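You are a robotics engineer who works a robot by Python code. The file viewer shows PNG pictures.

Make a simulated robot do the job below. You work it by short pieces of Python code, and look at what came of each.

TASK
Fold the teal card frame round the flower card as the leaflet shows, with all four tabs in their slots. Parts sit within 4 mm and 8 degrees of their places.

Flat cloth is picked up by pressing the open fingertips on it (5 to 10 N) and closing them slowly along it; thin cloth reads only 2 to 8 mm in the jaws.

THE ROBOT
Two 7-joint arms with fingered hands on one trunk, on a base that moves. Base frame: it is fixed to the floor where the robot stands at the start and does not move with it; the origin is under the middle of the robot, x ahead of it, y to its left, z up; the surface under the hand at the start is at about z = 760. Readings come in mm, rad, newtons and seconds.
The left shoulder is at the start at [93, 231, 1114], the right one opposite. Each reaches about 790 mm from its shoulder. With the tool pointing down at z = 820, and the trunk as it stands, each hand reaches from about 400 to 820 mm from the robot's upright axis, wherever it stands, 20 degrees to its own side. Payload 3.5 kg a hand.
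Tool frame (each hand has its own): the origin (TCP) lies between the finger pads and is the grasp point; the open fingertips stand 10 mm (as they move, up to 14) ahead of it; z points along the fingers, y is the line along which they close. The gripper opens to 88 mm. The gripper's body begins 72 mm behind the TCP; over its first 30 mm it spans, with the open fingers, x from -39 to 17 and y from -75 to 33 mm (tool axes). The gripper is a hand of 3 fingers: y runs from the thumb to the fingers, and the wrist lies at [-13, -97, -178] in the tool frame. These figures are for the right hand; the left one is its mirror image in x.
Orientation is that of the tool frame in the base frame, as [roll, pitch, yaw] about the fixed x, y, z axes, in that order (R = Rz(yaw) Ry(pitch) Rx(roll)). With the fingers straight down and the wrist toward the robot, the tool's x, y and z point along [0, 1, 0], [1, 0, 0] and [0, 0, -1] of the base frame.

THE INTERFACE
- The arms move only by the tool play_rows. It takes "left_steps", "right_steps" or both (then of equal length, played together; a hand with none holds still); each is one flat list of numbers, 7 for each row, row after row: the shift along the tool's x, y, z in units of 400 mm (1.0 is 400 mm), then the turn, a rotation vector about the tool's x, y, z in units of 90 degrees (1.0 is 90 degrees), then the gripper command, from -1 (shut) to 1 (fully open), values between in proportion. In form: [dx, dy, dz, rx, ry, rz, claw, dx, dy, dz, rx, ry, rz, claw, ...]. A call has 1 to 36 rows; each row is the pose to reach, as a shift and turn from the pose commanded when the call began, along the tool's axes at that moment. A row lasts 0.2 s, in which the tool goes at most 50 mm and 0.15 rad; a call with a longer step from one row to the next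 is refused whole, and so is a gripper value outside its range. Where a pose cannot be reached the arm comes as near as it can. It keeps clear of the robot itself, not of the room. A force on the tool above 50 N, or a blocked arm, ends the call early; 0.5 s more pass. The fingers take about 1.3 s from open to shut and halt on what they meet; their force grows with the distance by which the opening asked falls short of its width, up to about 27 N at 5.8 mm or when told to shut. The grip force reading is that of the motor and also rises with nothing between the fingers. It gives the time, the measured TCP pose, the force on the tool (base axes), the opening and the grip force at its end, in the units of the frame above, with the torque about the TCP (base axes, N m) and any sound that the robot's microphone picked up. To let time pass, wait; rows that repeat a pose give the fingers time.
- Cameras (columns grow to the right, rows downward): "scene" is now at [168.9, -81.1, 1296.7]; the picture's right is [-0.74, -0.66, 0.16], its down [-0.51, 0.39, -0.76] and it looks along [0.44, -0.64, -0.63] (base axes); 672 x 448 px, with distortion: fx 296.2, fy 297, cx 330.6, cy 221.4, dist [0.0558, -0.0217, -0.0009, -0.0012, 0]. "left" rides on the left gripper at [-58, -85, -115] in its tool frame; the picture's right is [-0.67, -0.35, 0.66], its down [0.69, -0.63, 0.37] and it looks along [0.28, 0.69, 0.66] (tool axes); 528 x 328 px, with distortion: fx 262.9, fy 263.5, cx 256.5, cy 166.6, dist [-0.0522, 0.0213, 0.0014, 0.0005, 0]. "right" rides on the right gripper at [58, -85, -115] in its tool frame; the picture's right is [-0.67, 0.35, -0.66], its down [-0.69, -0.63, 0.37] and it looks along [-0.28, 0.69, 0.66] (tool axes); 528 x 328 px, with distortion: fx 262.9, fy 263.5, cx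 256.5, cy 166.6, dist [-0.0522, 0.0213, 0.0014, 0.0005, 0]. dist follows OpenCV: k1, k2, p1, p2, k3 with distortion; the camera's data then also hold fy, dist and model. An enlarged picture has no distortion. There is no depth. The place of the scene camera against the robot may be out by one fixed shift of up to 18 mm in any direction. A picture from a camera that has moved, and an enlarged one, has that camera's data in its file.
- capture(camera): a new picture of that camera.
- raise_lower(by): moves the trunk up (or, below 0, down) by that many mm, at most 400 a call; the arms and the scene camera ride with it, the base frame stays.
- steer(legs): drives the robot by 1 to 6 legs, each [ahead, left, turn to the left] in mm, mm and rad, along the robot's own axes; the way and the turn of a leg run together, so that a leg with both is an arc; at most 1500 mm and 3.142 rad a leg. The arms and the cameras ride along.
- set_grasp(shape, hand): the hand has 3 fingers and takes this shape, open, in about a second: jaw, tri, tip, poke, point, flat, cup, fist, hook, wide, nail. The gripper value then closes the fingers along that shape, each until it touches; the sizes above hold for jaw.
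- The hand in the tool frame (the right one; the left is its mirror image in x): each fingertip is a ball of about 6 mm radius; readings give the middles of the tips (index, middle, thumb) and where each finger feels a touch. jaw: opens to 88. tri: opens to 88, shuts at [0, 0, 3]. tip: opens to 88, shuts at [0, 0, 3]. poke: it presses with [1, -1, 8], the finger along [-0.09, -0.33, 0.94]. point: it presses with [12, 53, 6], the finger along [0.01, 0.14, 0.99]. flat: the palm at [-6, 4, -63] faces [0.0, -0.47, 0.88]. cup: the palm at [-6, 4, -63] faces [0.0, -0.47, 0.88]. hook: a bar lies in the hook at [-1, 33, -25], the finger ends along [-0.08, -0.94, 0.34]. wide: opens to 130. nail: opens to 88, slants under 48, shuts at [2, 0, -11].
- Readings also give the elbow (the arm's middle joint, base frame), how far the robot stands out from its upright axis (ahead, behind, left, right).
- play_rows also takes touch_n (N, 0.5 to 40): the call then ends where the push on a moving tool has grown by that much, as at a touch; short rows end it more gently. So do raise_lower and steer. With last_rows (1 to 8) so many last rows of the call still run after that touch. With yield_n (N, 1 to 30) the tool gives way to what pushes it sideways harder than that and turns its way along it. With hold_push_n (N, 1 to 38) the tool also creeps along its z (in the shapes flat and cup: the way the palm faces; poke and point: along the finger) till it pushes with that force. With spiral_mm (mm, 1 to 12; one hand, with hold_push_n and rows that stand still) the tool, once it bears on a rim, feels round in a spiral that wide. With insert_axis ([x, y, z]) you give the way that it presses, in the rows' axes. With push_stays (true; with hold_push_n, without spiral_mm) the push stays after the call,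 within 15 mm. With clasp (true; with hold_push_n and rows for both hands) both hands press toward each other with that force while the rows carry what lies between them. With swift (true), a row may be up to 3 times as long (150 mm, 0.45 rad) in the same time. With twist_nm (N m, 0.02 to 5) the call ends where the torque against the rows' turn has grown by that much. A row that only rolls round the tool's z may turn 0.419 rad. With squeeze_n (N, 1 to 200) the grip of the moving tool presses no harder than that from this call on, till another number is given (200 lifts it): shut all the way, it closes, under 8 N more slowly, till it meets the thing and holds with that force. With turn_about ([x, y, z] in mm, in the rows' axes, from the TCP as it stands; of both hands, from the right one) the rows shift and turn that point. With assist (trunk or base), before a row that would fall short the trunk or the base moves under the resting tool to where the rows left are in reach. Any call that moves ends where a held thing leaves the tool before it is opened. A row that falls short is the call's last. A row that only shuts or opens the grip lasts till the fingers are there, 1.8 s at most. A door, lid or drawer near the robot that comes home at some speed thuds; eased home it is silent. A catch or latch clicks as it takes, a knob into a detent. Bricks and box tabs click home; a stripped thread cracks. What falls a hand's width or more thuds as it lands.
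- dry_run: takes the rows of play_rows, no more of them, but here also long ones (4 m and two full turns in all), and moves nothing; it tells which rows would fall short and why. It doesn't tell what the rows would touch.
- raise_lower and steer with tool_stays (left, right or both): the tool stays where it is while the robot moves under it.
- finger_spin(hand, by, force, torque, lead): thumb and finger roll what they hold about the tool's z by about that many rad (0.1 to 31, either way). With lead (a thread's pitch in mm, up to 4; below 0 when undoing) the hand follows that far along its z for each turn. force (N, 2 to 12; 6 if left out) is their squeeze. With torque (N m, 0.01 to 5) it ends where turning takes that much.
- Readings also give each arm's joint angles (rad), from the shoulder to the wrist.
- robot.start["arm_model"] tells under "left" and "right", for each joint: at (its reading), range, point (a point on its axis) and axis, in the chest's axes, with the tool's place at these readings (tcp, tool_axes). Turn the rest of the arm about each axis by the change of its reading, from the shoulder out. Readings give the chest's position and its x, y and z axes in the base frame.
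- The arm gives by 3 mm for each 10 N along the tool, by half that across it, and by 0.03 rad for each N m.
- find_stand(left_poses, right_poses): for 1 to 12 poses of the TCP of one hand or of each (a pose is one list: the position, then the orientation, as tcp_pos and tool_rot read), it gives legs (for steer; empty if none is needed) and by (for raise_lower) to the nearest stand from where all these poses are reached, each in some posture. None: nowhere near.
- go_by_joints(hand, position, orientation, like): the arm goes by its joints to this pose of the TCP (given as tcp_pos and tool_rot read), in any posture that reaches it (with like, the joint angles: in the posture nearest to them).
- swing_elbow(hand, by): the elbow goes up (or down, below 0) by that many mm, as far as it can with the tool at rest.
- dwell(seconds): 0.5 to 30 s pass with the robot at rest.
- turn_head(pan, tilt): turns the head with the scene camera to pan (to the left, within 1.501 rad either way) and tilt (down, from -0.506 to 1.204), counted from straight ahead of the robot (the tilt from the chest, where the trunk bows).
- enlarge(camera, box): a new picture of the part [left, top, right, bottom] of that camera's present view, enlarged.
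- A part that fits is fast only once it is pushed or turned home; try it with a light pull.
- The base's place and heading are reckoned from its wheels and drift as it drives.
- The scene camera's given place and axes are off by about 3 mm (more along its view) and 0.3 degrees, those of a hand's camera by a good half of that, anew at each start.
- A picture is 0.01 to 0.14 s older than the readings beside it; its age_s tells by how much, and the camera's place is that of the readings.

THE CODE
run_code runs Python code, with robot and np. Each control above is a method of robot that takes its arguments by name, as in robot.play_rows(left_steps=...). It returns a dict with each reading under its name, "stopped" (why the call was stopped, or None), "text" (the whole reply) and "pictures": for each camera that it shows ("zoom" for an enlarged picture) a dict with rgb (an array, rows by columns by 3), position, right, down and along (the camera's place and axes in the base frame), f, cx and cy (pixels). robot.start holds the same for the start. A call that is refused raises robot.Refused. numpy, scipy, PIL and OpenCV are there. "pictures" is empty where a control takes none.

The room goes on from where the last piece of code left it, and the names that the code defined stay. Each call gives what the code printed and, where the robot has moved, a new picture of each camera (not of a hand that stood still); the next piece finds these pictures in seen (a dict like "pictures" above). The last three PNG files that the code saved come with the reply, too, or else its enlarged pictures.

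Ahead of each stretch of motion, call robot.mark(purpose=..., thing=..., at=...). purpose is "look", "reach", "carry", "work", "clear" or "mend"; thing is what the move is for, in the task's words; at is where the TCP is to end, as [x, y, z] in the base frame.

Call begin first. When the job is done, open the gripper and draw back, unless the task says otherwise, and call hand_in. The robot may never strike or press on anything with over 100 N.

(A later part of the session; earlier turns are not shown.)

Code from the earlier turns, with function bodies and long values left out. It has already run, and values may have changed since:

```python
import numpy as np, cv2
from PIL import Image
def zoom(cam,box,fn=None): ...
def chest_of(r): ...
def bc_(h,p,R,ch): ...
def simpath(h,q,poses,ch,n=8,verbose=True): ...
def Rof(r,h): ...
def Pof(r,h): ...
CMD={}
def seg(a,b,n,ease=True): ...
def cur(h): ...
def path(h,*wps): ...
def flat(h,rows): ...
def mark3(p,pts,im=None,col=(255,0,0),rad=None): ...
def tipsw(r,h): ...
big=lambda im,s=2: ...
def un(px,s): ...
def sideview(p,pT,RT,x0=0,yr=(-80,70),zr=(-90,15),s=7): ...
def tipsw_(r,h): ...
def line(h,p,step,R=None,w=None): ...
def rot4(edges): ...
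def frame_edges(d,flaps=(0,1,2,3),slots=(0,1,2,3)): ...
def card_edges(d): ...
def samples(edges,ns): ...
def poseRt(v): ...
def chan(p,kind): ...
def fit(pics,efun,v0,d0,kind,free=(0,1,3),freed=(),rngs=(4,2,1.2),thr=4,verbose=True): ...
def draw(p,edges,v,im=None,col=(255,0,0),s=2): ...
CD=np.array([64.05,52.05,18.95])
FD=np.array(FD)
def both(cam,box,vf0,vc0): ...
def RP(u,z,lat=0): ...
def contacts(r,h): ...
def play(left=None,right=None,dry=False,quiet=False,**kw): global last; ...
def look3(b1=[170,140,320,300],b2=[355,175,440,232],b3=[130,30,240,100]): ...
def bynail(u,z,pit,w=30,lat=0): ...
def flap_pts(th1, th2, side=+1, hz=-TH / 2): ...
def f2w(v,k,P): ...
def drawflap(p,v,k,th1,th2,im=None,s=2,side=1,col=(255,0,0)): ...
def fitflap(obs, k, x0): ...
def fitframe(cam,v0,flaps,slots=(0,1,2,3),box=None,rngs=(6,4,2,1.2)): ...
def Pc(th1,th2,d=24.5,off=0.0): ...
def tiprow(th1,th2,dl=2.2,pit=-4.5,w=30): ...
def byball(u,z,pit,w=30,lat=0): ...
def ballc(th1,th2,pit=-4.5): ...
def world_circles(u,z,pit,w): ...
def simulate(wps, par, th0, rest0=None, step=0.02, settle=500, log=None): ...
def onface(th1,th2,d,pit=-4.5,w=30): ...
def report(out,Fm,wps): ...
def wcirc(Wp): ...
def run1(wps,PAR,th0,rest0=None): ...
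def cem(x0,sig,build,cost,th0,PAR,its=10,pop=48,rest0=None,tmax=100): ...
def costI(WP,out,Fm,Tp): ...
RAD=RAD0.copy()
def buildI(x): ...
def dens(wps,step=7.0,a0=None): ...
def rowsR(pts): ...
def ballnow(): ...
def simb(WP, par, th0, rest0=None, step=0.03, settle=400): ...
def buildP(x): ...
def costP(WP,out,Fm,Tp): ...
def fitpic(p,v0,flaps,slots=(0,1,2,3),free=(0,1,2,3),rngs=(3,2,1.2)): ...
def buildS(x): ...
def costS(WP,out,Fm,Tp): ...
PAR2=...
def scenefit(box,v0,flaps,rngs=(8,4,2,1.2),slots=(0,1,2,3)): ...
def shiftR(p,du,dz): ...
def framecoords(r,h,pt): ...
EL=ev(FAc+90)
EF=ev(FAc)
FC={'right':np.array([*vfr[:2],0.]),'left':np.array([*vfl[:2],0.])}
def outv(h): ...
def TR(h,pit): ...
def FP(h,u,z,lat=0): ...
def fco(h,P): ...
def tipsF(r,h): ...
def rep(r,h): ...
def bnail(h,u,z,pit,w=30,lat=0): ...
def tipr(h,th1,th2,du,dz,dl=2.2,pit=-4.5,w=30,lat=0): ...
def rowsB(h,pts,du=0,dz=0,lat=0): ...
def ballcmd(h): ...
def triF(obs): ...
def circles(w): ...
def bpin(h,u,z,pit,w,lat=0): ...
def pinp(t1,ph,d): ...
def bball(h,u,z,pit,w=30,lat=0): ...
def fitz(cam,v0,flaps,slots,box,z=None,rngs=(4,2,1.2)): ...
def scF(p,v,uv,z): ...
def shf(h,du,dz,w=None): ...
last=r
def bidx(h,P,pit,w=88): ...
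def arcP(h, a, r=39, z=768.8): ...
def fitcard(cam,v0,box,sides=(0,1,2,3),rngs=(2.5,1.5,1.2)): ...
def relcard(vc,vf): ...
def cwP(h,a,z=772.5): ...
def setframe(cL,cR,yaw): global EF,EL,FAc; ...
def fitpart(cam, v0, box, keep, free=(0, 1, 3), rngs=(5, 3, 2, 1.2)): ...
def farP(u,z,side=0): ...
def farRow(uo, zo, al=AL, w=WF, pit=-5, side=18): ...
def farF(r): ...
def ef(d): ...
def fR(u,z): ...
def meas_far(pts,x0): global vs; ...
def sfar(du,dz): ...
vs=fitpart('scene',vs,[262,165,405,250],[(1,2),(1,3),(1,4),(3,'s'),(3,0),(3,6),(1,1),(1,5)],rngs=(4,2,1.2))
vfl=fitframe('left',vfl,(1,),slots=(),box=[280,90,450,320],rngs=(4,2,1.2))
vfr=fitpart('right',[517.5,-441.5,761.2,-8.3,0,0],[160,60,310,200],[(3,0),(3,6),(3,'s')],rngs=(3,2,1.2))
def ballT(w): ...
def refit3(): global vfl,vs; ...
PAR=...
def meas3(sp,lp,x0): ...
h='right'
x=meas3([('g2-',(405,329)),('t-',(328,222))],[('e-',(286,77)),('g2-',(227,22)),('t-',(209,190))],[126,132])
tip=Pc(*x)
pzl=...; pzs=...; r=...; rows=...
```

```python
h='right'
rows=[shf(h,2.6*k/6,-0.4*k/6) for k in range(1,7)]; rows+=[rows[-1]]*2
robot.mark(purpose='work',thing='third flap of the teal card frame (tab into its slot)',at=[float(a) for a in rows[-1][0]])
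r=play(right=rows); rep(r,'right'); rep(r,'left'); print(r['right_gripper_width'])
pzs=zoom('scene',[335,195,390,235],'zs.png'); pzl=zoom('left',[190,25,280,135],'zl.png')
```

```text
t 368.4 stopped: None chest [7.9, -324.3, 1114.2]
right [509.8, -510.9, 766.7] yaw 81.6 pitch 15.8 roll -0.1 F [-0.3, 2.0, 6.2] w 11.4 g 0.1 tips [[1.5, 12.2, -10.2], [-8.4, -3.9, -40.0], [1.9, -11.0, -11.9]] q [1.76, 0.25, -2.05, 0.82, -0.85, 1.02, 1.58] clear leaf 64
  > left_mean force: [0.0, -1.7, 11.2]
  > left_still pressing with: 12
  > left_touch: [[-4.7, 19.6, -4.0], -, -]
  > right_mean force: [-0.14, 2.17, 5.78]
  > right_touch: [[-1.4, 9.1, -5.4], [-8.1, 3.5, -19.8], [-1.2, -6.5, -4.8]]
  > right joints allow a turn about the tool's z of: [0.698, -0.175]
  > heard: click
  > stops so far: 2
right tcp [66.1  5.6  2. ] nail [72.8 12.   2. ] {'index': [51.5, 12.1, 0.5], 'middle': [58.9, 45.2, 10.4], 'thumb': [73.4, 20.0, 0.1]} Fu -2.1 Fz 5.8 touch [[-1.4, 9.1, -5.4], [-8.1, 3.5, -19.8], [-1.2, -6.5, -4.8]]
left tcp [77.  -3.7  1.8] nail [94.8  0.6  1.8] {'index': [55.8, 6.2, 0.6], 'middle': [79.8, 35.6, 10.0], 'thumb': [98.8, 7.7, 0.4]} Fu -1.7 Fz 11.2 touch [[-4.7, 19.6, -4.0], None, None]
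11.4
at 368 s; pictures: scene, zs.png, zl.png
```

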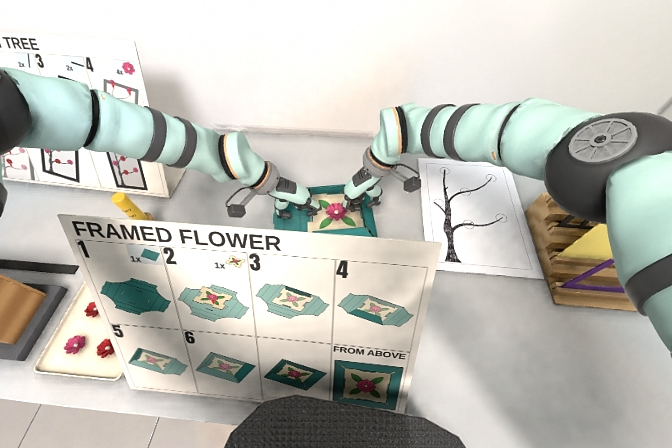

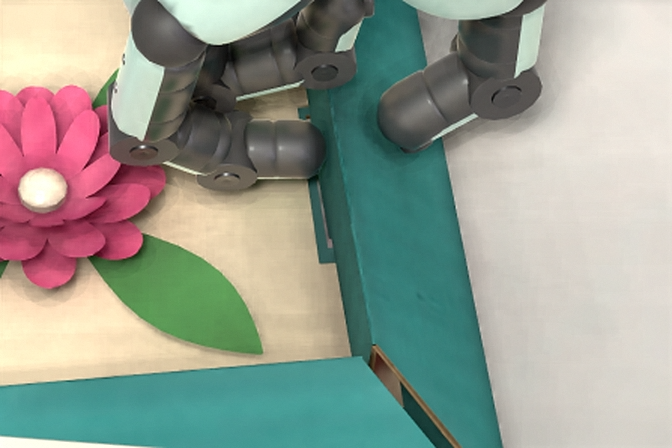

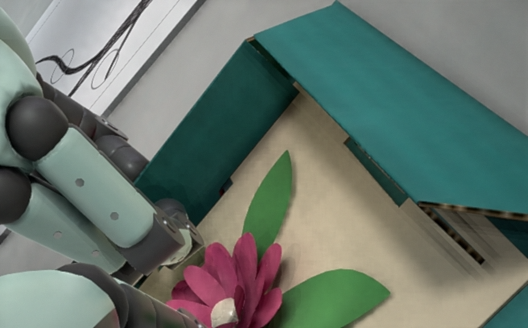

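```python
h='right'; P,R=Pof(last,h),Rof(last,h); p,Rc_,w=cur(h); print((p-P).round(1))
K=P+R@np.array([0,2,-20.5]); R6=TR(h,6); tg=K-R6@np.array([0,2,-20.5])-0.6*outv(h)+np.array([0,0,-1.8])
robot.mark(purpose='reach',thing='teal card frame (hold it down at the third wall)',at=[float(a) for a in tg])
r=play(right=path(h,(tg,R6,17.5,4),(tg,R6,17.5,4)),hold_push_n=11,push_stays=True); rep(r,'right')
h='left'; setframe(vfl[:2]+np.array([1.0,3.2]),FC['right'][:2],-8.5)
p,R,w=cur(h); a=bnail(h,147,5.5,-4.2)
simpath(h,np.array(last['left_joint angles']),[a[:2],bnail(h,136,-2,-4.2)[:2]],chest_of(last),n=3)
rows=path(h,(p+np.array([0,0,10])+3*outv(h),R,30,2),(a[0]+np.array([0,0,2]),a[1],30,4),(a[0],a[1],30,2))
robot.mark(purpose='reach',thing='last flap of the teal card frame (its tab edge)',at=[float(x) for x in a[0]])
r=play(left=rows); rep(r,'left'); rep(r,'right')
pzs=zoom('scene',[245,190,325,245],'zs.png'); zoom('scene',[290,175,395,245],'zs2.png')
```

```text
[-1.3 -1.4 -1.7]
t 370.1 stopped: None chest [8.2, -325.2, 1114.0]
right [511.5, -506.6, 764.0] yaw 81.7 pitch 5.8 roll -0.6 F [-1.6, 1.1, 9.7] w 17.1 g 0.0 tips [[2.4, 13.9, -9.5], [-7.6, -4.4, -40.0], [2.1, -15.8, -11.6]] q [1.68, 0.32, -1.93, 0.82, -0.78, 1.0, 1.43] clear leaf 77
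  > left_mean force: [0.92, -2.04, 11.94]
  > left_still pressing with: 12
  > left_touch: [[-3.4, 18.1, -5.1], -, -]
  > right_mean force: [-1.85, 0.83, 10.8]
  > right_still pressing with: 11
  > right_touch: [-, [-7.4, 2.1, -22.1], -]
  > right joints allow a turn about the tool's z of: [0.873, -0.175]
  > stops so far: 2
right tcp [61.6  2.9  3.1] nail [72.1  8.3  3. ] {'index': [46.8, 10.9, 0.6], 'middle': [61.9, 43.2, 10.3], 'thumb': [76.1, 16.0, 0.9]} Fu -0.6 Fz 10.8 touch [None, [-7.4, 2.1, -22.1], None]
   left [ 537. -318.  764.] True clear 32 minq6 0.45 [ 1.58  1.09 -2.01  1.53 -0.4   0.52  1.38]
   left [ 536. -329.  756.] True clear 29 minq6 0.5 [ 1.57  1.05 -2.01  1.51 -0.39  0.5   1.39]
t 372.8 stopped: None chest [9.1, -324.5, 1115.4]
left [538.4, -319.2, 761.4] yaw -98.1 pitch -4.2 roll 0.2 F [-1.1, -0.4, -0.1] w 30.5 g 0.0 tips [[-0.4, 20.8, -10.7], [8.1, -2.8, -39.3], [-1.5, -21.8, -11.4]] q [1.58, 1.1, -2.02, 1.55, -0.39, 0.5, 1.38] clear leaf 33
  > right_still pressing with: 11
  > right_touch: [-, [-7.8, 2.9, -19.3], [-2.0, -10.8, -5.5]]
  > left joints allow a turn about the tool's z of: [4.538, -2.269]
  > stops so far: 2
left tcp [128.5   0.3   1.3] nail [146.5   3.3   1.2] {'index': [108.5, 12.5, 1.0], 'middle': [134.2, 39.3, 9.3], 'thumb': [151.1, 10.1, -0.3]} Fu -0.6 Fz -0.1 touch None
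right tcp [62.   3.5  4.8] nail [72.5  8.9  4.8] {'index': [47.3, 11.5, 2.3], 'middle': [61.6, 43.7, 11.9], 'thumb': [76.2, 17.3, 2.8]} Fu 0.9 Fz 11.5 touch [None, [-7.8, 2.9, -19.3], [-2.0, -10.8, -5.5]]
at 373 s; pictures: scene, right, left, zs.png, zs2.png
```

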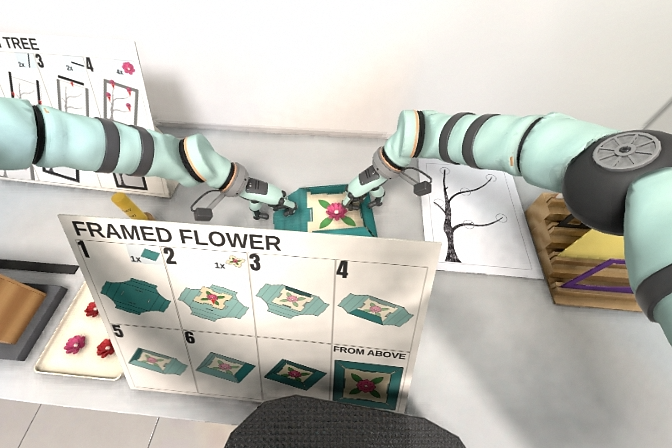

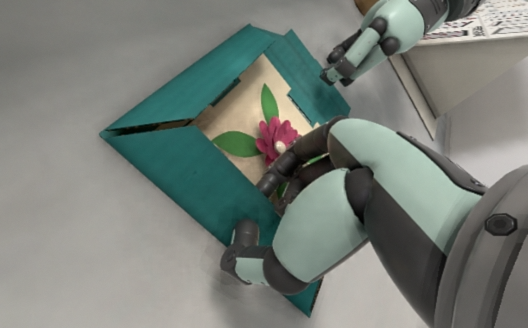

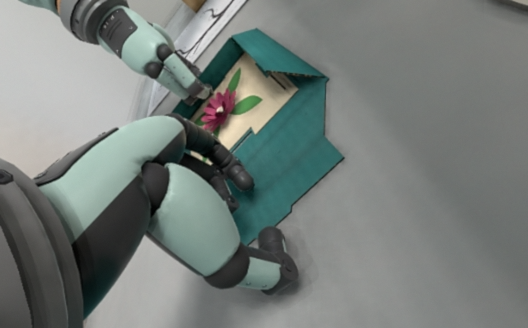

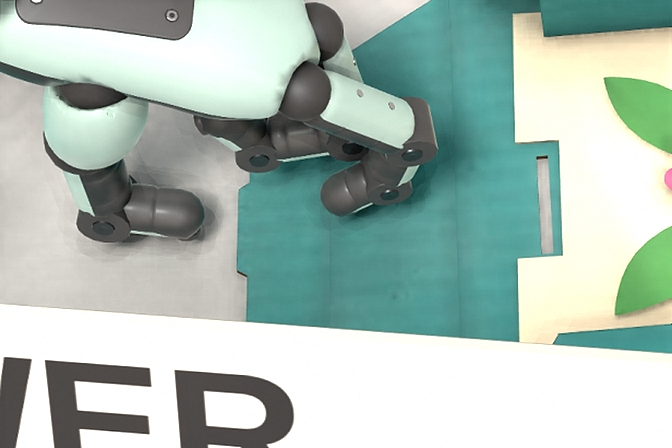

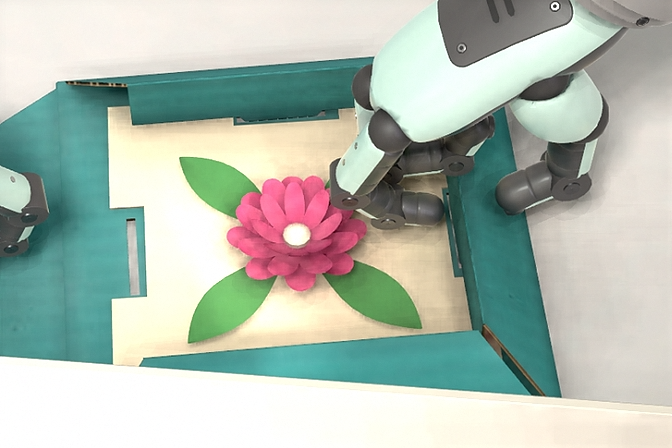

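```python
h='left'; CMD[h]=(Pof(last,h),Rof(last,h))
vs=fitpart('scene',vs,[262,165,405,250],[(1,2),(1,3),(1,4),(1,1),(1,5),(1,0),(1,6),(1,'s')],rngs=(4,2,1.2))
print('thumb',scF(pzs,vs,(180,212),9.5),'index',scF(pzs,vs,(343,196),11.9))
a=bnail(h,145.5,1.0,-4.2); b=bnail(h,145,-4,-4.2)
robot.mark(purpose='reach',thing='last flap of the teal card frame (its tab edge)',at=[float(x) for x in bnail(h,139,-2,-4.2)[0]])
r=play(left=seg(cur(h),a,1,ease=False)+seg(a,b,6,ease=False),touch_n=2.0)
rep(r,'left'); zc=fco(h,CMD[h][0]+CMD[h][1]@np.array([0,-17.5,-4.3])); print('cmd nail',zc.round(2))
if r['stopped'] and r.get('left_touch',[None]*3)[2] is not None and r['left_touch'][0] is None:
    b=bnail(h,134,zc[1]-0.1,-4.2)
    robot.mark(purpose='work',thing='last flap of the teal card frame (catch its edge with the nail)',at=[float(x) for x in b[0]])
    r=play(left=seg(cur(h),b,9,ease=False),touch_n=4.5)
    rep(r,'left'); rep(r,'right'); print(r['left_fingertips'],'cmd nail',fco(h,CMD[h][0]+CMD[h][1]@np.array([0,-17.5,-4.3])).round(2))
    pzs=zoom('scene',[250,195,305,232],'zs.png')
```

```text
pose [ 516.05 -453.08  761.5    -8.52    0.      0.  ] dims [] n 56 mad 0.10
thumb [  0.1 151.3   9.5] index [ -1.  108.   11.9]
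t 374.7 stopped: stopped in row 7 (left hand): the force on the tool changed by as much as was asked; the commanded pose now lies on the row's line, as far along as the tool got chest [9.2, -324.5, 1115.4]
left [536.0, -318.9, 756.1] yaw -98.8 pitch -4.2 roll 0.2 F [0.7, -0.1, 0.4] w 30.4 g 0.1 tips [[-0.4, 20.8, -10.7], [8.1, -2.8, -39.3], [-1.2, -21.2, -11.7]] q [1.57, 1.08, -2.01, 1.53, -0.39, 0.51, 1.37] clear leaf 31
  > left_touch: [-, -, [-0.8, -21.8, -5.6]]
  > right_still pressing with: 11
  > right_touch: [-, [-7.6, 1.2, -20.0], [-1.5, -11.1, -4.8]]
  > left joints allow a turn about the tool's z of: [4.538, -2.269]
  > stops so far: 2
  > stopped in row 7 (left hand): the force on the tool changed by as much as was asked; the commanded pose now lies on the row's line, as far along as the tool got
left tcp [128.4  -5.   -1.1] nail [146.4  -2.   -1. ] {'index': [108.5, 7.2, -1.6], 'middle': [134.1, 34.0, 6.9], 'thumb': [150.4, 5.1, -2.2]} Fu 0.0 Fz 0.4 touch [None, None, [-0.8, -21.8, -5.6]]
cmd nail [145.21  -1.89  -0.  ]
t 377.0 stopped: stopped in row 9 (left hand): the force on the tool changed by as much as was asked; the commanded pose now lies on the row's line, as far along as the tool got chest [9.3, -324.4, 1115.4]
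left [535.0, -327.3, 757.8] yaw -98.8 pitch -4.2 roll 0.2 F [0.0, 1.5, 1.5] w 31.0 g 0.0 tips [[-0.4, 20.8, -10.7], [8.1, -2.8, -39.3], [-0.6, -23.2, -11.1]] q [1.58, 1.07, -2.01, 1.53, -0.39, 0.49, 1.39] clear leaf 31
  > left_touch: [-, -, [2.3, -18.3, -5.2]]
  > right_still pressing with: 11
  > right_touch: [-, [-7.9, 1.9, -19.9], [-2.8, -11.1, -4.4]]
  > left joints allow a turn about the tool's z of: [4.538, -2.269]
  > stops so far: 2
  > stopped in row 9 (left hand): the force on the tool changed by as much as was asked; the commanded pose now lies on the row's line, as far along as the tool got
left tcp [120.   -3.3  -0.8] nail [138.3  -0.3  -0.8] {'index': [100.0, 8.9, -1.4], 'middle': [125.6, 35.7, 7.1], 'thumb': [143.9, 6.1, -1.4]} Fu 1.5 Fz 1.5 touch [None, None, [2.3, -18.3, -5.2]]
right tcp [62.2  3.5  5.1] nail [72.9  8.9  5.1] {'index': [47.4, 11.5, 2.6], 'middle': [61.6, 42.9, 13.3], 'thumb': [76.4, 15.7, 4.0]} Fu 1.7 Fz 11.3 touch [None, [-7.9, 1.9, -19.9], [-2.8, -11.1, -4.4]]
[[-0.4, 20.8, -10.7], [8.1, -2.8, -39.3], [-0.6, -23.2, -11.1]] cmd nail [137.77  -1.96  -0.  ]
at 377 s; pictures: scene, left, zs.png
```

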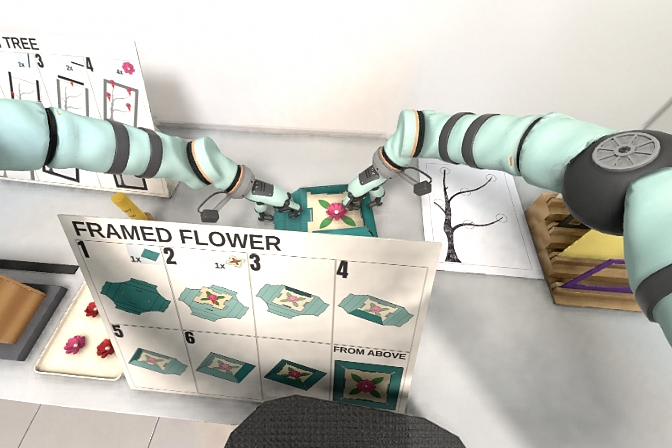

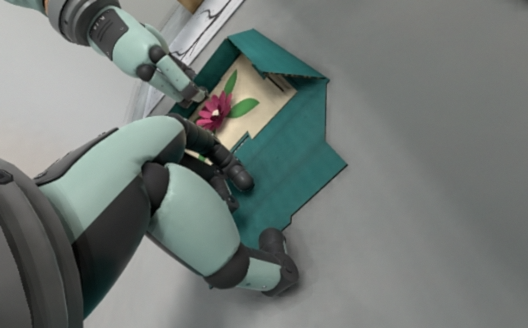

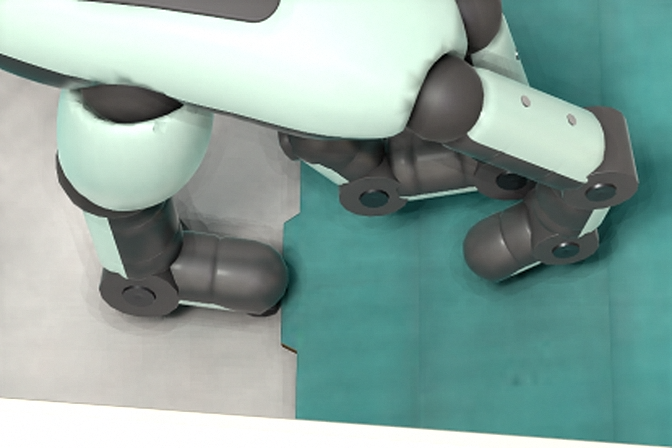

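```python
a=zoom('scene',[265,170,395,255],'a.png'); b=zoom('left',[150,60,450,300],'b.png'); c=zoom('right',[200,0,440,160],'c.png')
print(ballcmd('left')); print(EL,EF,outv('left'))
for p in (0,9,22,38,54,69):
    pass
for t in [(0,0),(1,4),(2,9),(3,15),(3,22),(3,30),(2,38),(1,46),(0,54),(0,62),(0,69)]:
    p,R,w=tipr('left',t[0],t[1],0.6,-2.3,pit=-4.2); print(t, fco('left',p+R@np.array([0,-(w/2+2.5),-4.3])).round(1), fco('left',p+R@ballT(w)).round(1), Pc(*t).round(1))
```

```text
[141.0422337    4.31828973  -4.2         30.        ]
[0.14780941 0.98901586 0.        ] [ 0.98901586 -0.14780941  0.        ] [0.14780941 0.98901586 0.        ]
(0, 0) [136.4  -2.3   0. ] [139.7   4.    0. ] [138.   0.]
(1, 4) [136.4   0.4  -0. ] [139.6   6.7   0. ] [138.    2.7]
(2, 9) [136.    3.5   0. ] [139.2   9.8   0. ] [137.6   5.8]
(3, 15) [135.2   6.9  -0. ] [138.5  13.2   0. ] [136.8   9.3]
(3, 22) [134.1   9.4  -0. ] [137.4  15.7  -0. ] [135.7  12.1]
(3, 30) [132.6  12.1  -0. ] [135.8  18.4  -0. ] [134.1  15.1]
(2, 38) [130.9  13.7  -0. ] [134.2  20.    0. ] [132.3  16.9]
(1, 46) [129.  15.  -0.] [132.3  21.3  -0. ] [130.3  18.5]
(0, 54) [126.8  16.1  -0. ] [130.1  22.4  -0. ] [128.   19.8]
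(0, 62) [124.2  17.7   0. ] [127.4  24.    0. ] [125.1  21.6]
(0, 69) [121.6  18.8  -0. ] [124.9  25.1   0. ] [122.3  22.9]
at 377 s; pictures: a.png, b.png, c.png
```

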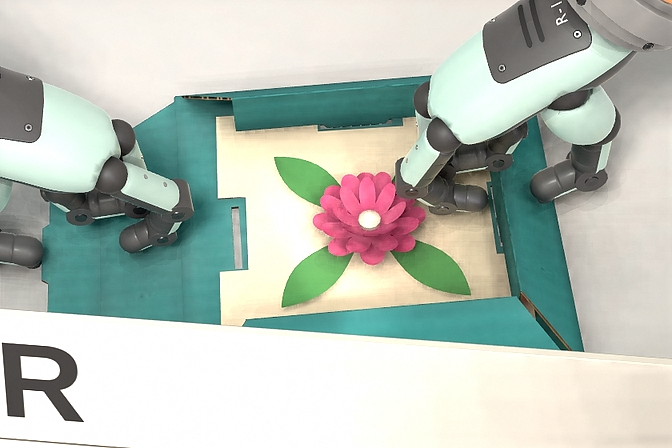

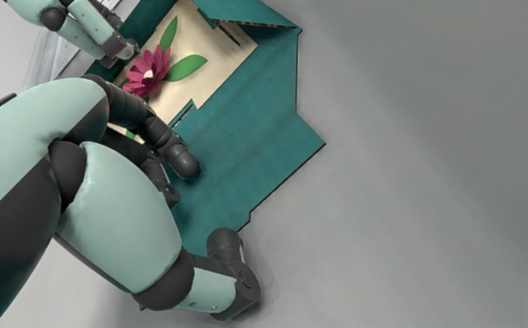

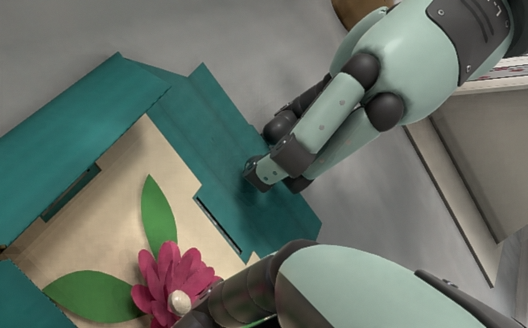

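```python
T=[(0,0),(0,0),(1,4),(2,9),(3,15),(3,22),(3,30),(2,38),(1,46),(0,54),(0,62),(0,69)]
dus=[0.8,0.6,0.5,0.3,0.1,-0.1,-0.3,-0.5,-0.6,-0.7,-0.8,-0.9]
rows=[tipr('left',t[0],t[1],d,-2.3,pit=-4.2) for t,d in zip(T,dus)]
robot.mark(purpose='work',thing='left flap of the teal card frame: lift its edge',at=rows[-1][0].round(1).tolist())
r=play(left=rows); rep(r,'left')
a=zoom('scene',[265,180,345,240],'a.png'); b=zoom('left',[150,60,450,300],'b.png'); c=zoom('right',[240,0,390,120],'c.png')
```

```text
t 379.9 stopped: None chest [8.7, -325.2, 1114.1]
left [531.8, -345.6, 777.3] yaw -98.8 pitch -4.2 roll 0.2 F [-0.5, 0.6, -0.5] w 30.0 g 0.0 tips [[-0.4, 20.8, -10.7], [8.1, -2.8, -39.3], [-0.7, -21.3, -12.0]] q [1.65, 1.05, -2.04, 1.57, -0.39, 0.47, 1.46] clear leaf 40
  > right_still pressing with: 11
  > right_touch: [-, [-7.9, 1.1, -20.2], [-0.2, -11.4, -5.3]]
  > left joints allow a turn about the tool's z of: [4.712, -2.793]
  > stops so far: 2
left tcp [101.4  16.2  -1.3] nail [119.2  19.2  -1.2] {'index': [81.5, 28.4, -1.8], 'middle': [107.1, 55.2, 6.7], 'thumb': [123.5, 26.6, -1.9]} Fu 0.5 Fz -0.5 touch None
at 380 s; pictures: scene, left, a.png, b.png, c.png
```

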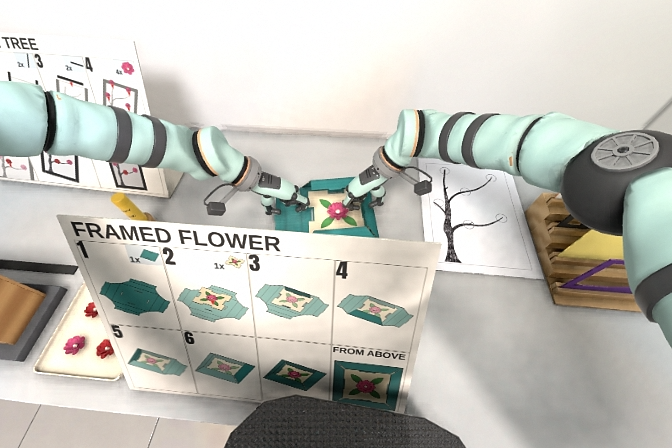

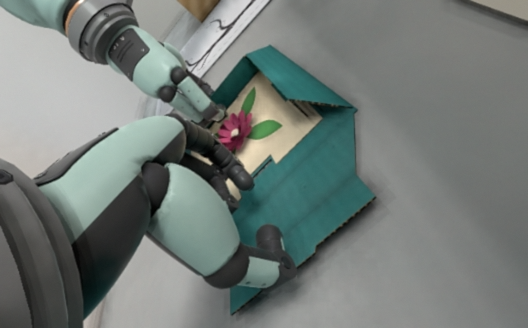

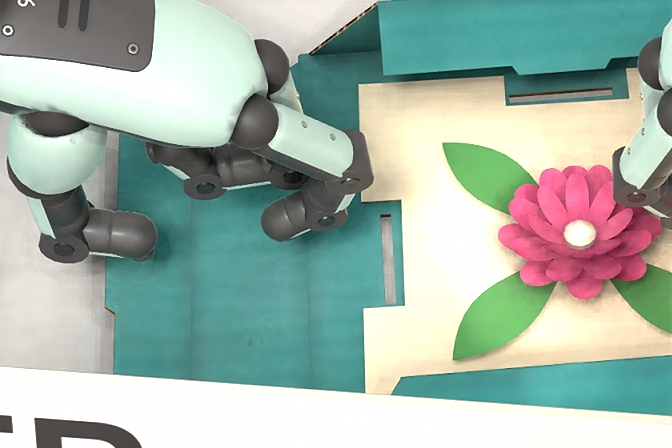

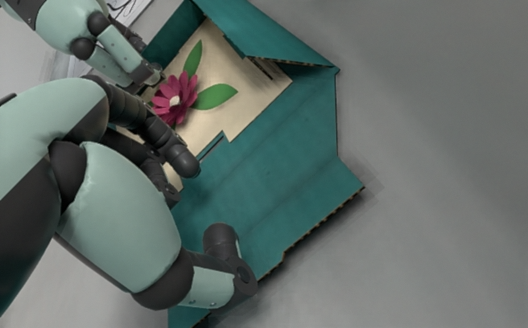

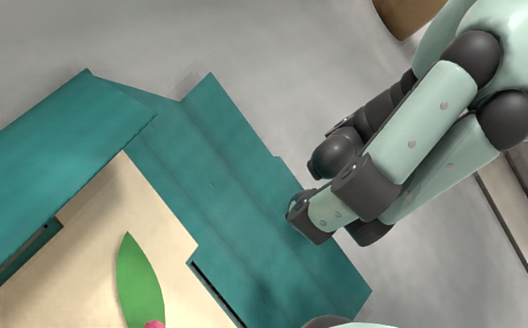

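```python
a=zoom('scene',[305,175,365,215],'a.png'); b=zoom('left',[250,50,370,130],'b.png'); c=zoom('right',[150,20,330,140],'c.png')
print(r['text'])
```

```text
clock: 379.9
left_tcp_pos: [531.8, -345.6, 777.3]
left_tool_rot: [3.068, -0.004, -0.153]
left_contact_force: [-0.5, 0.6, -0.5]
left_ft_torque: [0.01, -0.05, 0.0]
left_gripper_width: 30.0
left_grasp_force: 0.0
left_shape: nail
left_fingertips: [[-0.4, 20.8, -10.7], [8.1, -2.8, -39.3], [-0.7, -21.3, -12.0]]
left_joint angles: [1.651, 1.054, -2.044, 1.571, -0.386, 0.473, 1.457]
left_elbow: [445.2, -58.5, 1143.6]
right_tcp_pos: [512.1, -507.2, 764.7]
right_tool_rot: [-3.036, 0.002, 2.997]
right_contact_force: [-0.9, -3.6, 10.9]
right_still pressing with: 11
right_ft_torque: [-0.13, -0.03, -0.01]
right_gripper_width: 17.7
right_grasp_force: 0.1
right_shape: nail
right_fingertips: [[2.4, 13.9, -9.5], [-6.4, -2.7, -39.4], [2.1, -15.4, -12.9]]
right_touch: [-, [-7.9, 1.1, -20.2], [-0.2, -11.4, -5.3]]
right_joint angles: [1.677, 0.314, -1.934, 0.813, -0.782, 1.019, 1.431]
right_elbow: [265.1, -649.2, 1085.3]
left joints allow a turn about the tool's z of: [4.712, -2.793]
trunk travel left (down, up): [-193.0, 261.0]
robot x, y, heading: [-18.7, -316.9, -0.385]
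stands out: [647.0, 260.0, 490.0, 301.0]
chest position: [8.7, -325.2, 1114.1]
chest axes: [[0.9119, -0.3674, -0.1827], [0.3736, 0.9276, -0.0003], [0.1696, -0.068, 0.9832]]
head pan, tilt: [0.15, 0.801]
stops so far: 2
at 380 s; pictures: a.png, b.png, c.png
```

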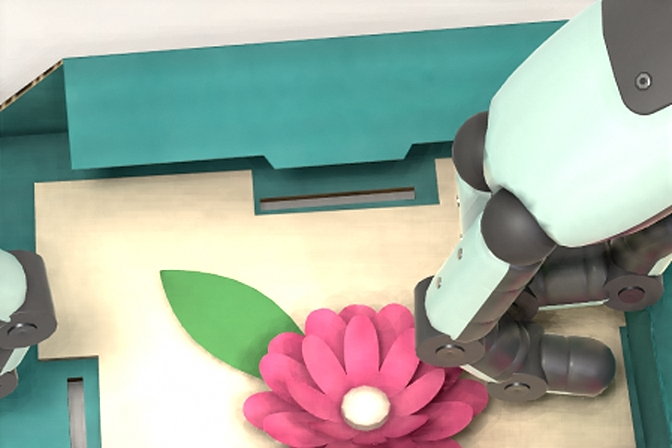

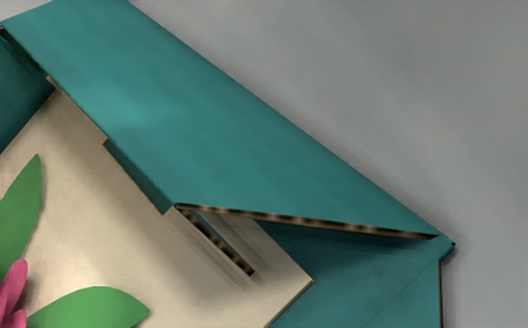

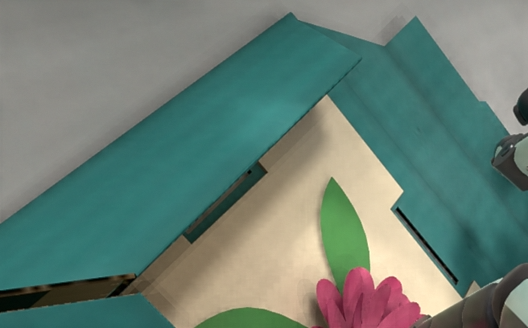

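```python
vs=fitpart('scene',vs,[265,165,405,250],[(1,'s'),(0,'s'),(1,0),(1,6)],rngs=(4,2,1.2)); print(vs)
pzs=zoom('scene',[265,165,405,250]); 
Image.fromarray(draw(pzs,frame_edges(FD,flaps=(1,)),vs,col=(255,255,0),s=2)).save('a.png')
vcs,pc=fitcard('scene',np.r_[vs[:2]-2*EL[:2],vs[2],vs[3]-1.9,0,0],[295,180,385,240]); relcard(vcs,vs)
Image.fromarray(draw(pc,card_edges(CD),vcs,col=(255,0,0),s=2)).save('b.png')
c=zoom('scene',[345,190,385,240],'c.png')
```

```text
pose [ 515.97 -456.36  761.5    -8.85    0.      0.  ] dims [] n 48 mad 0.20
[ 515.97255125 -456.3644632   761.5          -8.85393781    0.            0.        ]
pose [ 515.64 -457.08  762.5   -10.21    0.      0.  ] dims [] n 110 mad 0.12
card offset in frame [-0.2 -0.8] yaw -1.4
at 380 s; pictures: a.png, b.png, c.png
```

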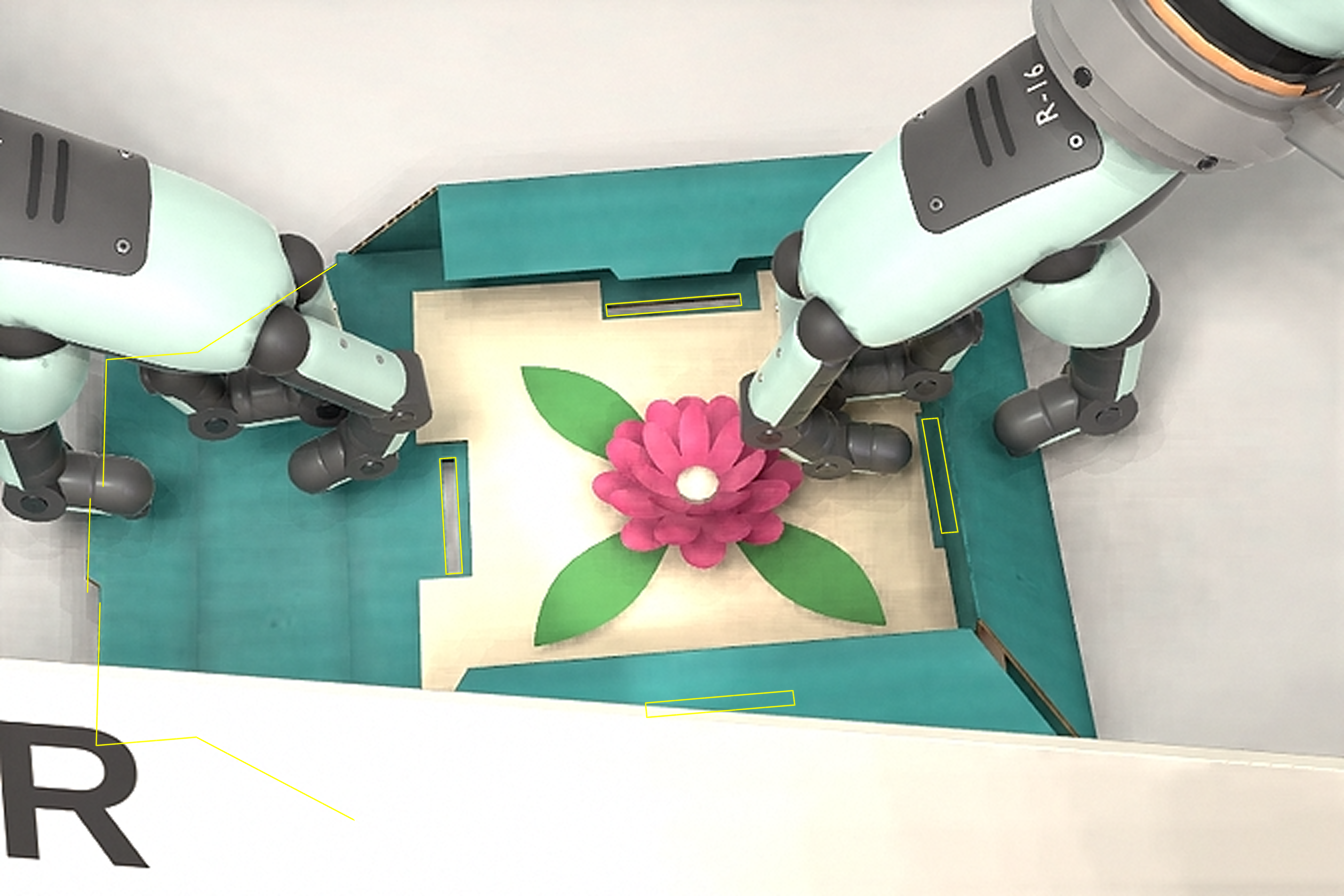

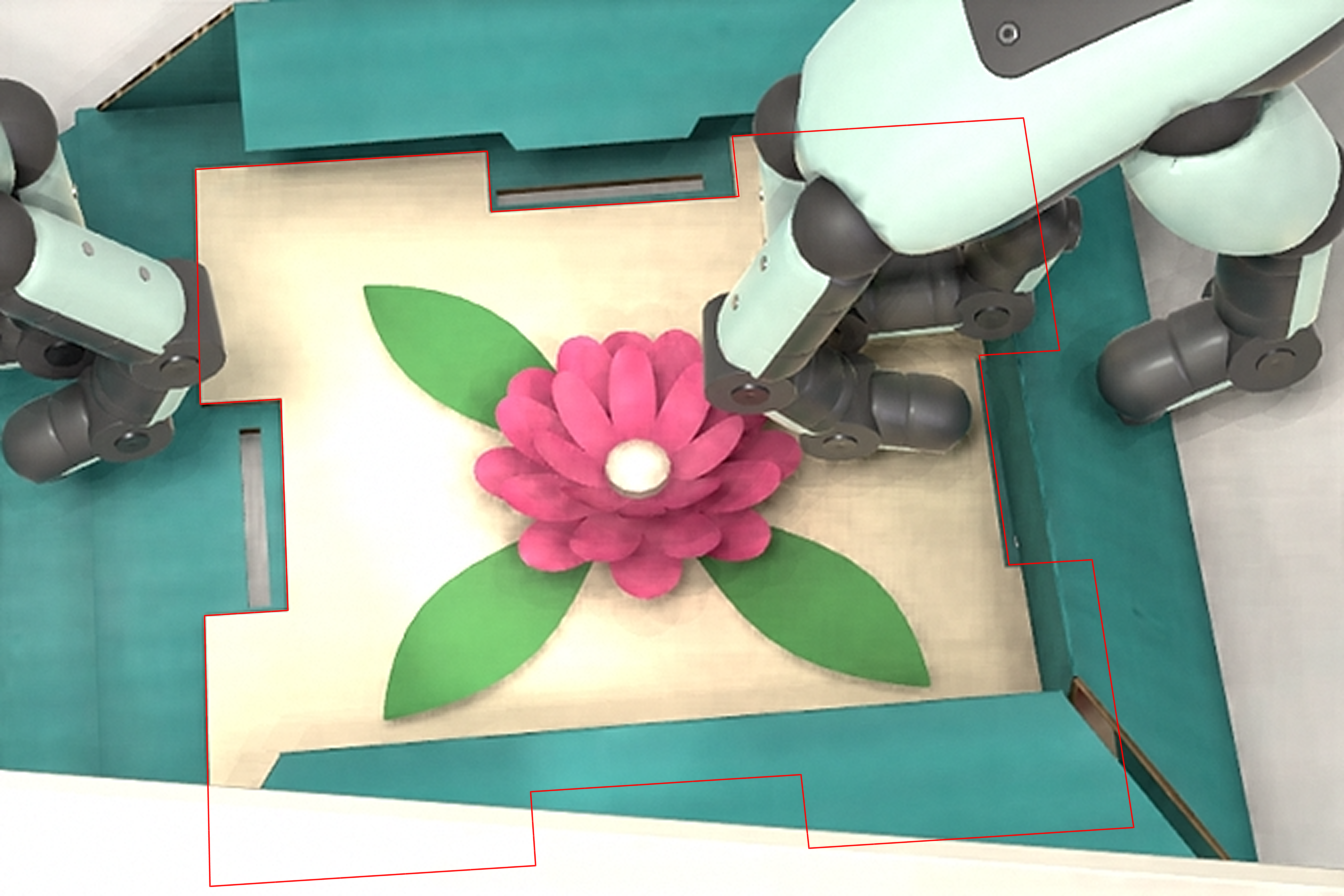

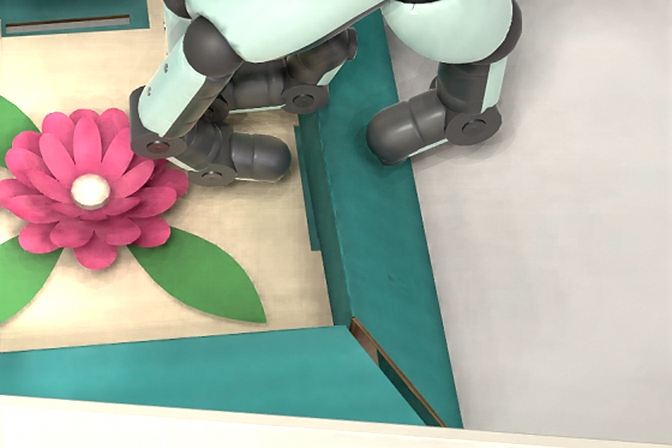

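```python
pts=[('g2+',(440/2,185/2)),('e+',(445/2,280/2)),('t+',(620/2,279/2)),('t-',(733/2,272/2))]
x=fitflap([(pzs,vs,n,-1,uv) for n,uv in pts],0,[110,110]); print('far tip',Pc(*x).round(1),'H2',Pc(x[0],x[1],0).round(1)); xf=x
im=drawflap(pzs,vs,0,*x,s=2,side=-1)
for k in (2,3): im=drawflap(pzs,vs,k,134.5,134,im=im,s=2,side=-1,col=(255,255,0))
im=drawflap(pzs,vs,1,2,12,im=im,s=2,side=1,col=(0,0,255))
Image.fromarray(im).save('a.png')
pzl=zoom('left',[190,20,400,328]); 
vfl=fitpart('left',np.r_[vfl[:2]-3.3*EL[:2],vfl[2:]],[190,20,400,328],[(1,'s'),(0,'s'),(1,0)],rngs=(4,2,1.2))
im=drawflap(pzl,vfl,0,*x,s=2,side=-1); im=drawflap(pzl,vfl,1,2,12,im=im,s=2,side=1,col=(0,0,255)); Image.fromarray(im).save('b.png')
```

```text
angles [106.9 106.8] res mm [-0.8  0.5 -0.2  0.1 -0.4 -0.  -0.7 -0.5]
far tip [49.9 18.6] H2 [70.3 32.1]
pose [ 516.47 -451.43  762.38   -9.15    0.      0.  ] dims [] n 18 mad 0.15
at 380 s; pictures: a.png, b.png
```

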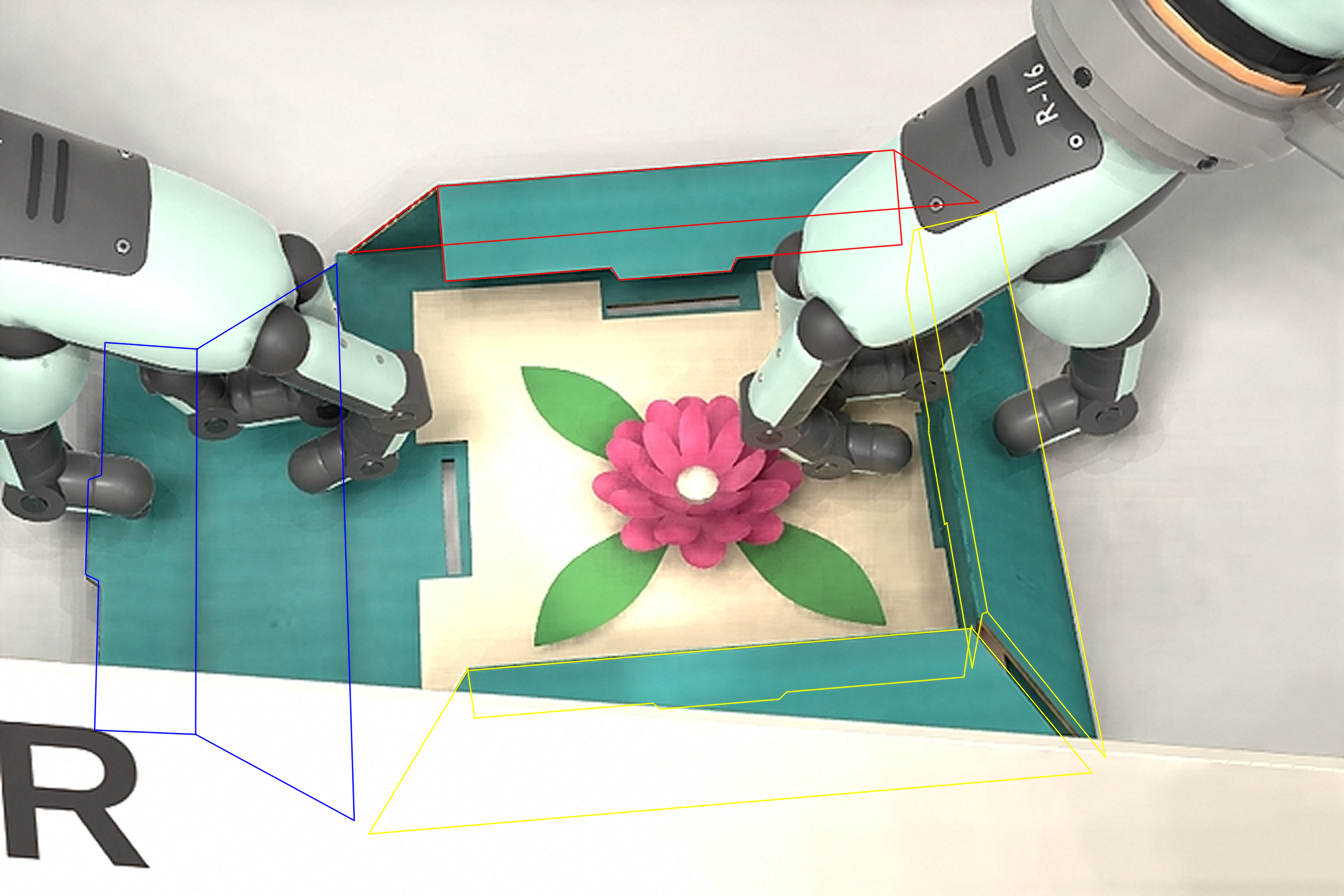

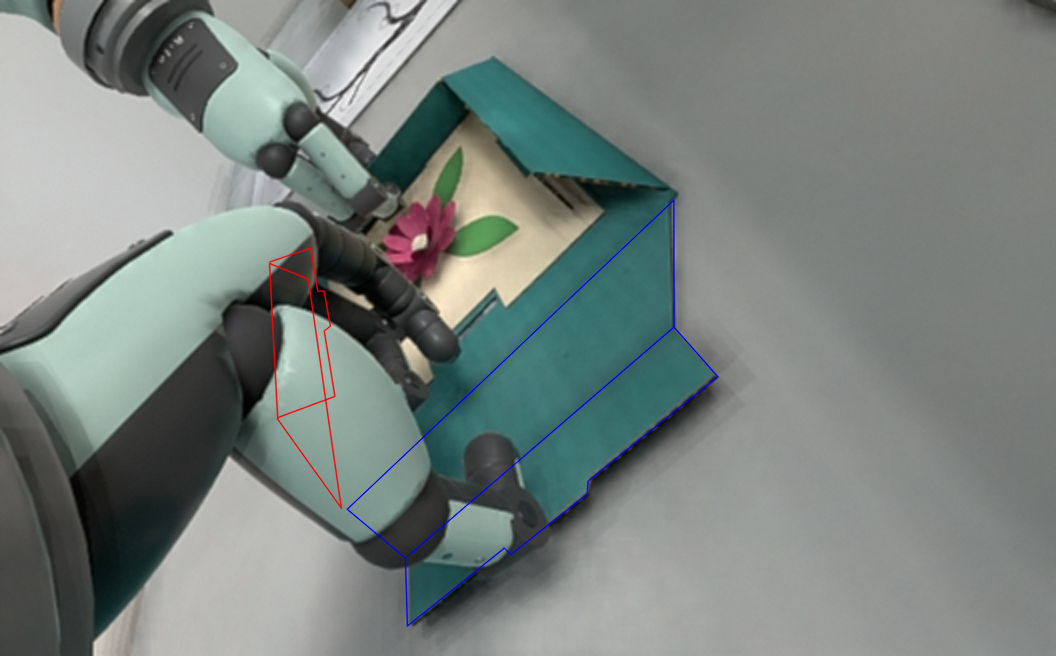

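```python
pzl=zoom('left',[280,90,400,230],'a.png'); pzr=zoom('right',[250,10,370,110],'b.png'); pzs2=zoom('scene',[270,195,315,240],'c.png')
print(pzl['rgb'].shape,pzr['rgb'].shape,pzs2['rgb'].shape)
print(PAR,PAR2,RAD)
```

```text
(328, 528, 3) (328, 528, 3) (448, 672, 3)
[[ 0.3 28.  22.  46.   0.   0.  24.5  1. ]
 [ 0.7 28.  22.  46.   0.   0.  24.5  1. ]
 [ 1.2 28.  22.  46.   0.   0.  24.5  1.2]
 [ 0.7 28.  22.  35.   0.   0.  24.5  1. ]
 [ 0.7 28.  22.  46.   1.2  0.  24.5  1. ]
 [ 0.7 28.  22.  46.  -1.2  0.  24.5  1. ]] [(0.35, 30, 22, 31, 0, 0, 24.5, 1), (0.35, 30, 22, 31, 1.2, 1, 24.5, 1), (0.5, 35, 22, 31, -1.2, -1, 24.5, 1), (0.5, 30, 24, 31, -1.2, 1, 24.5, 1), (0.8, 30, 20, 31, 1.2, -1, 24.5, 1), (0.8, 40, 24, 31, 0, 0, 24.5, 1)] [[6.4 1.  6.2 6.2 6.2 6.  1.  5.8 5.6 5.8 5.8 5.8 5.8]]
at 380 s; pictures: a.png, b.png, c.png
```

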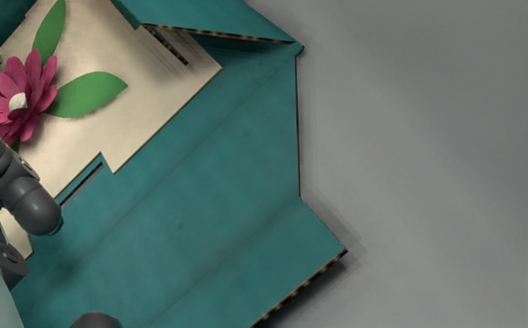

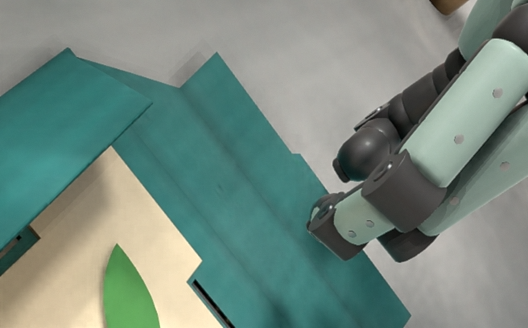

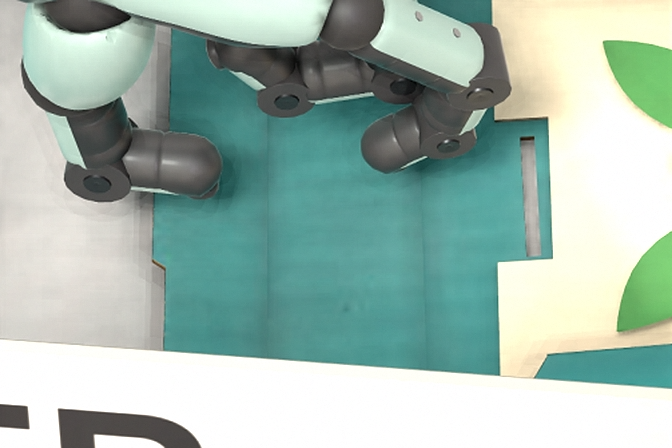

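```python
vfr=fitpart('right',np.r_[vfr[:2]-3.0*EL[:2],vfr[2],-8.6,0,0],[250,10,370,110],[(1,'s'),(1,6)],rngs=(4,2,1.2))
x=fitflap([(pzl,vfl,'h2+',1,(300,197)),(pzl,vfl,'e+',1,(345,250)),(pzl,vfl,'h1+',1,(298,53))],1,[2,12])
x=fitflap([(pzr,vfr,'h2+',1,(180,88)),(pzr,vfr,'e+',1,(216,52)),(pzr,vfr,'e-',1,(411,316)),(pzr,vfr,'t+',1,(300,153))],1,[2,12])
print(triF([(pzl,vfl,(345,250)),(pzr,vfr,(216,52))]),triF([(pzl,vfl,(300,197)),(pzr,vfr,(180,88))]),triF([(pzl,vfl,(298,53)),(pzr,vfr,(73,55))]))
print(triF([(pzs2,vs,(153,260)),(pzr,vfr,(300,153))]))
print(Pc(*x))
```

```text
pose [ 518.13 -448.89  761.2    -8.47    0.      0.  ] dims [] n 22 mad 0.06
angles [ 0.3 16.3] res mm [ 0.2 -0.3  0.5 -0.5  0.1  0.2]
angles [ 0.3 15.7] res mm [-0.5 -0.3 -0.2 -0.4 -0.2 -0.5 -0.4 -0.3]
(array([-52.7, 134. ,   6. ]), [0.1, 0.1]) (array([-52.7, 113.7,   0.3]), [0.3, 0.3]) (array([-77.2,  79.7,  -0. ]), [0.1, 0.1])
(array([-13. , 136.7,   6.7]), [0.8, 0.8])
[137.0928013    6.97411441]
at 380 s; pictures: 602_zoom.png
```

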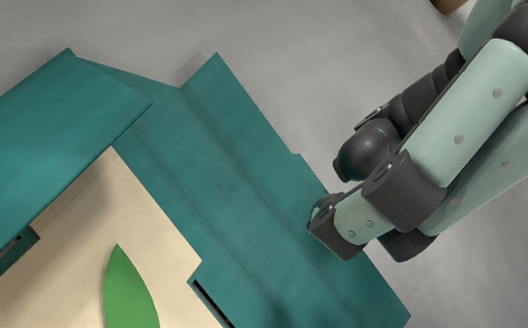

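```python
FC['left']=FC['left']-3.3*EL; FC['right']=FC['right']-3.3*EL
b0=ballcmd('left'); print(b0)
wp1=dens([(137,23,-4.2,30),(144.5,17,-4.4,30),(147.5,10.5,-4.5,30)],step=9,a0=b0)
wp2=[np.array([u,z,-4.5,30]) for u,z in [(146.5,6.5),(144.5,5.3),(142.8,5.3),(141.6,5.8),(140.9,7.3),(140.2,9),(139,10.8),(137.3,12.5),(135,14),(132,16),(128.5,19),(124,23.5)]]
rows=rowsB('left',wp1+wp2,du=-0.5); print(len(rows))
robot.mark(purpose='work',thing='left flap of the teal card frame: thumb under the strip, fold it up',at=rows[-1][0].round(1).tolist())
r=play(left=rows); rep(r,'left'); rep(r,'right')
a=zoom('scene',[265,170,395,255],'a.png'); b=zoom('left',[220,100,440,280],'b.png'); c=zoom('right',[240,0,390,120],'c.png')
```

```text
[126.70541603  25.07036021  -4.2         30.        ]
17
t 383.8 stopped: None chest [8.4, -324.8, 1114.1]
left [531.3, -349.5, 775.5] yaw -98.7 pitch -4.7 roll 0.1 F [0.5, 0.9, 1.5] w 29.8 g 0.1 tips [[-0.4, 20.8, -10.7], [8.1, -2.8, -39.3], [-1.7, -19.4, -12.2]] q [1.64, 1.05, -2.03, 1.56, -0.38, 0.48, 1.45] clear leaf 39
  > left_touch: [-, -, [1.3, -13.0, -7.1]]
  > right_still pressing with: 11
  > right_touch: [-, [-7.4, 2.4, -20.8], [-0.9, -10.0, -5.9]]
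  > left joints allow a turn about the tool's z of: [4.712, -2.793]
  > stops so far: 2
left tcp [100.8  14.4  -1.2] nail [118.5  17.3  -1.2] {'index': [80.9, 26.8, -1.7], 'middle': [106.8, 53.4, 6.8], 'thumb': [121.1, 25.0, -2.9]} Fu 1.0 Fz 1.5 touch [None, None, [1.3, -13.0, -7.1]]
right tcp [59.1  3.8  6. ] nail [69.5  9.2  6. ] {'index': [44.3, 11.8, 3.5], 'middle': [57.6, 43.8, 13.8], 'thumb': [72.6, 17.4, 4.3]} Fu 3.1 Fz 12.6 touch [None, [-7.4, 2.4, -20.8], [-0.9, -10.0, -5.9]]
at 384 s; pictures: scene, a.png, b.png, c.png
```

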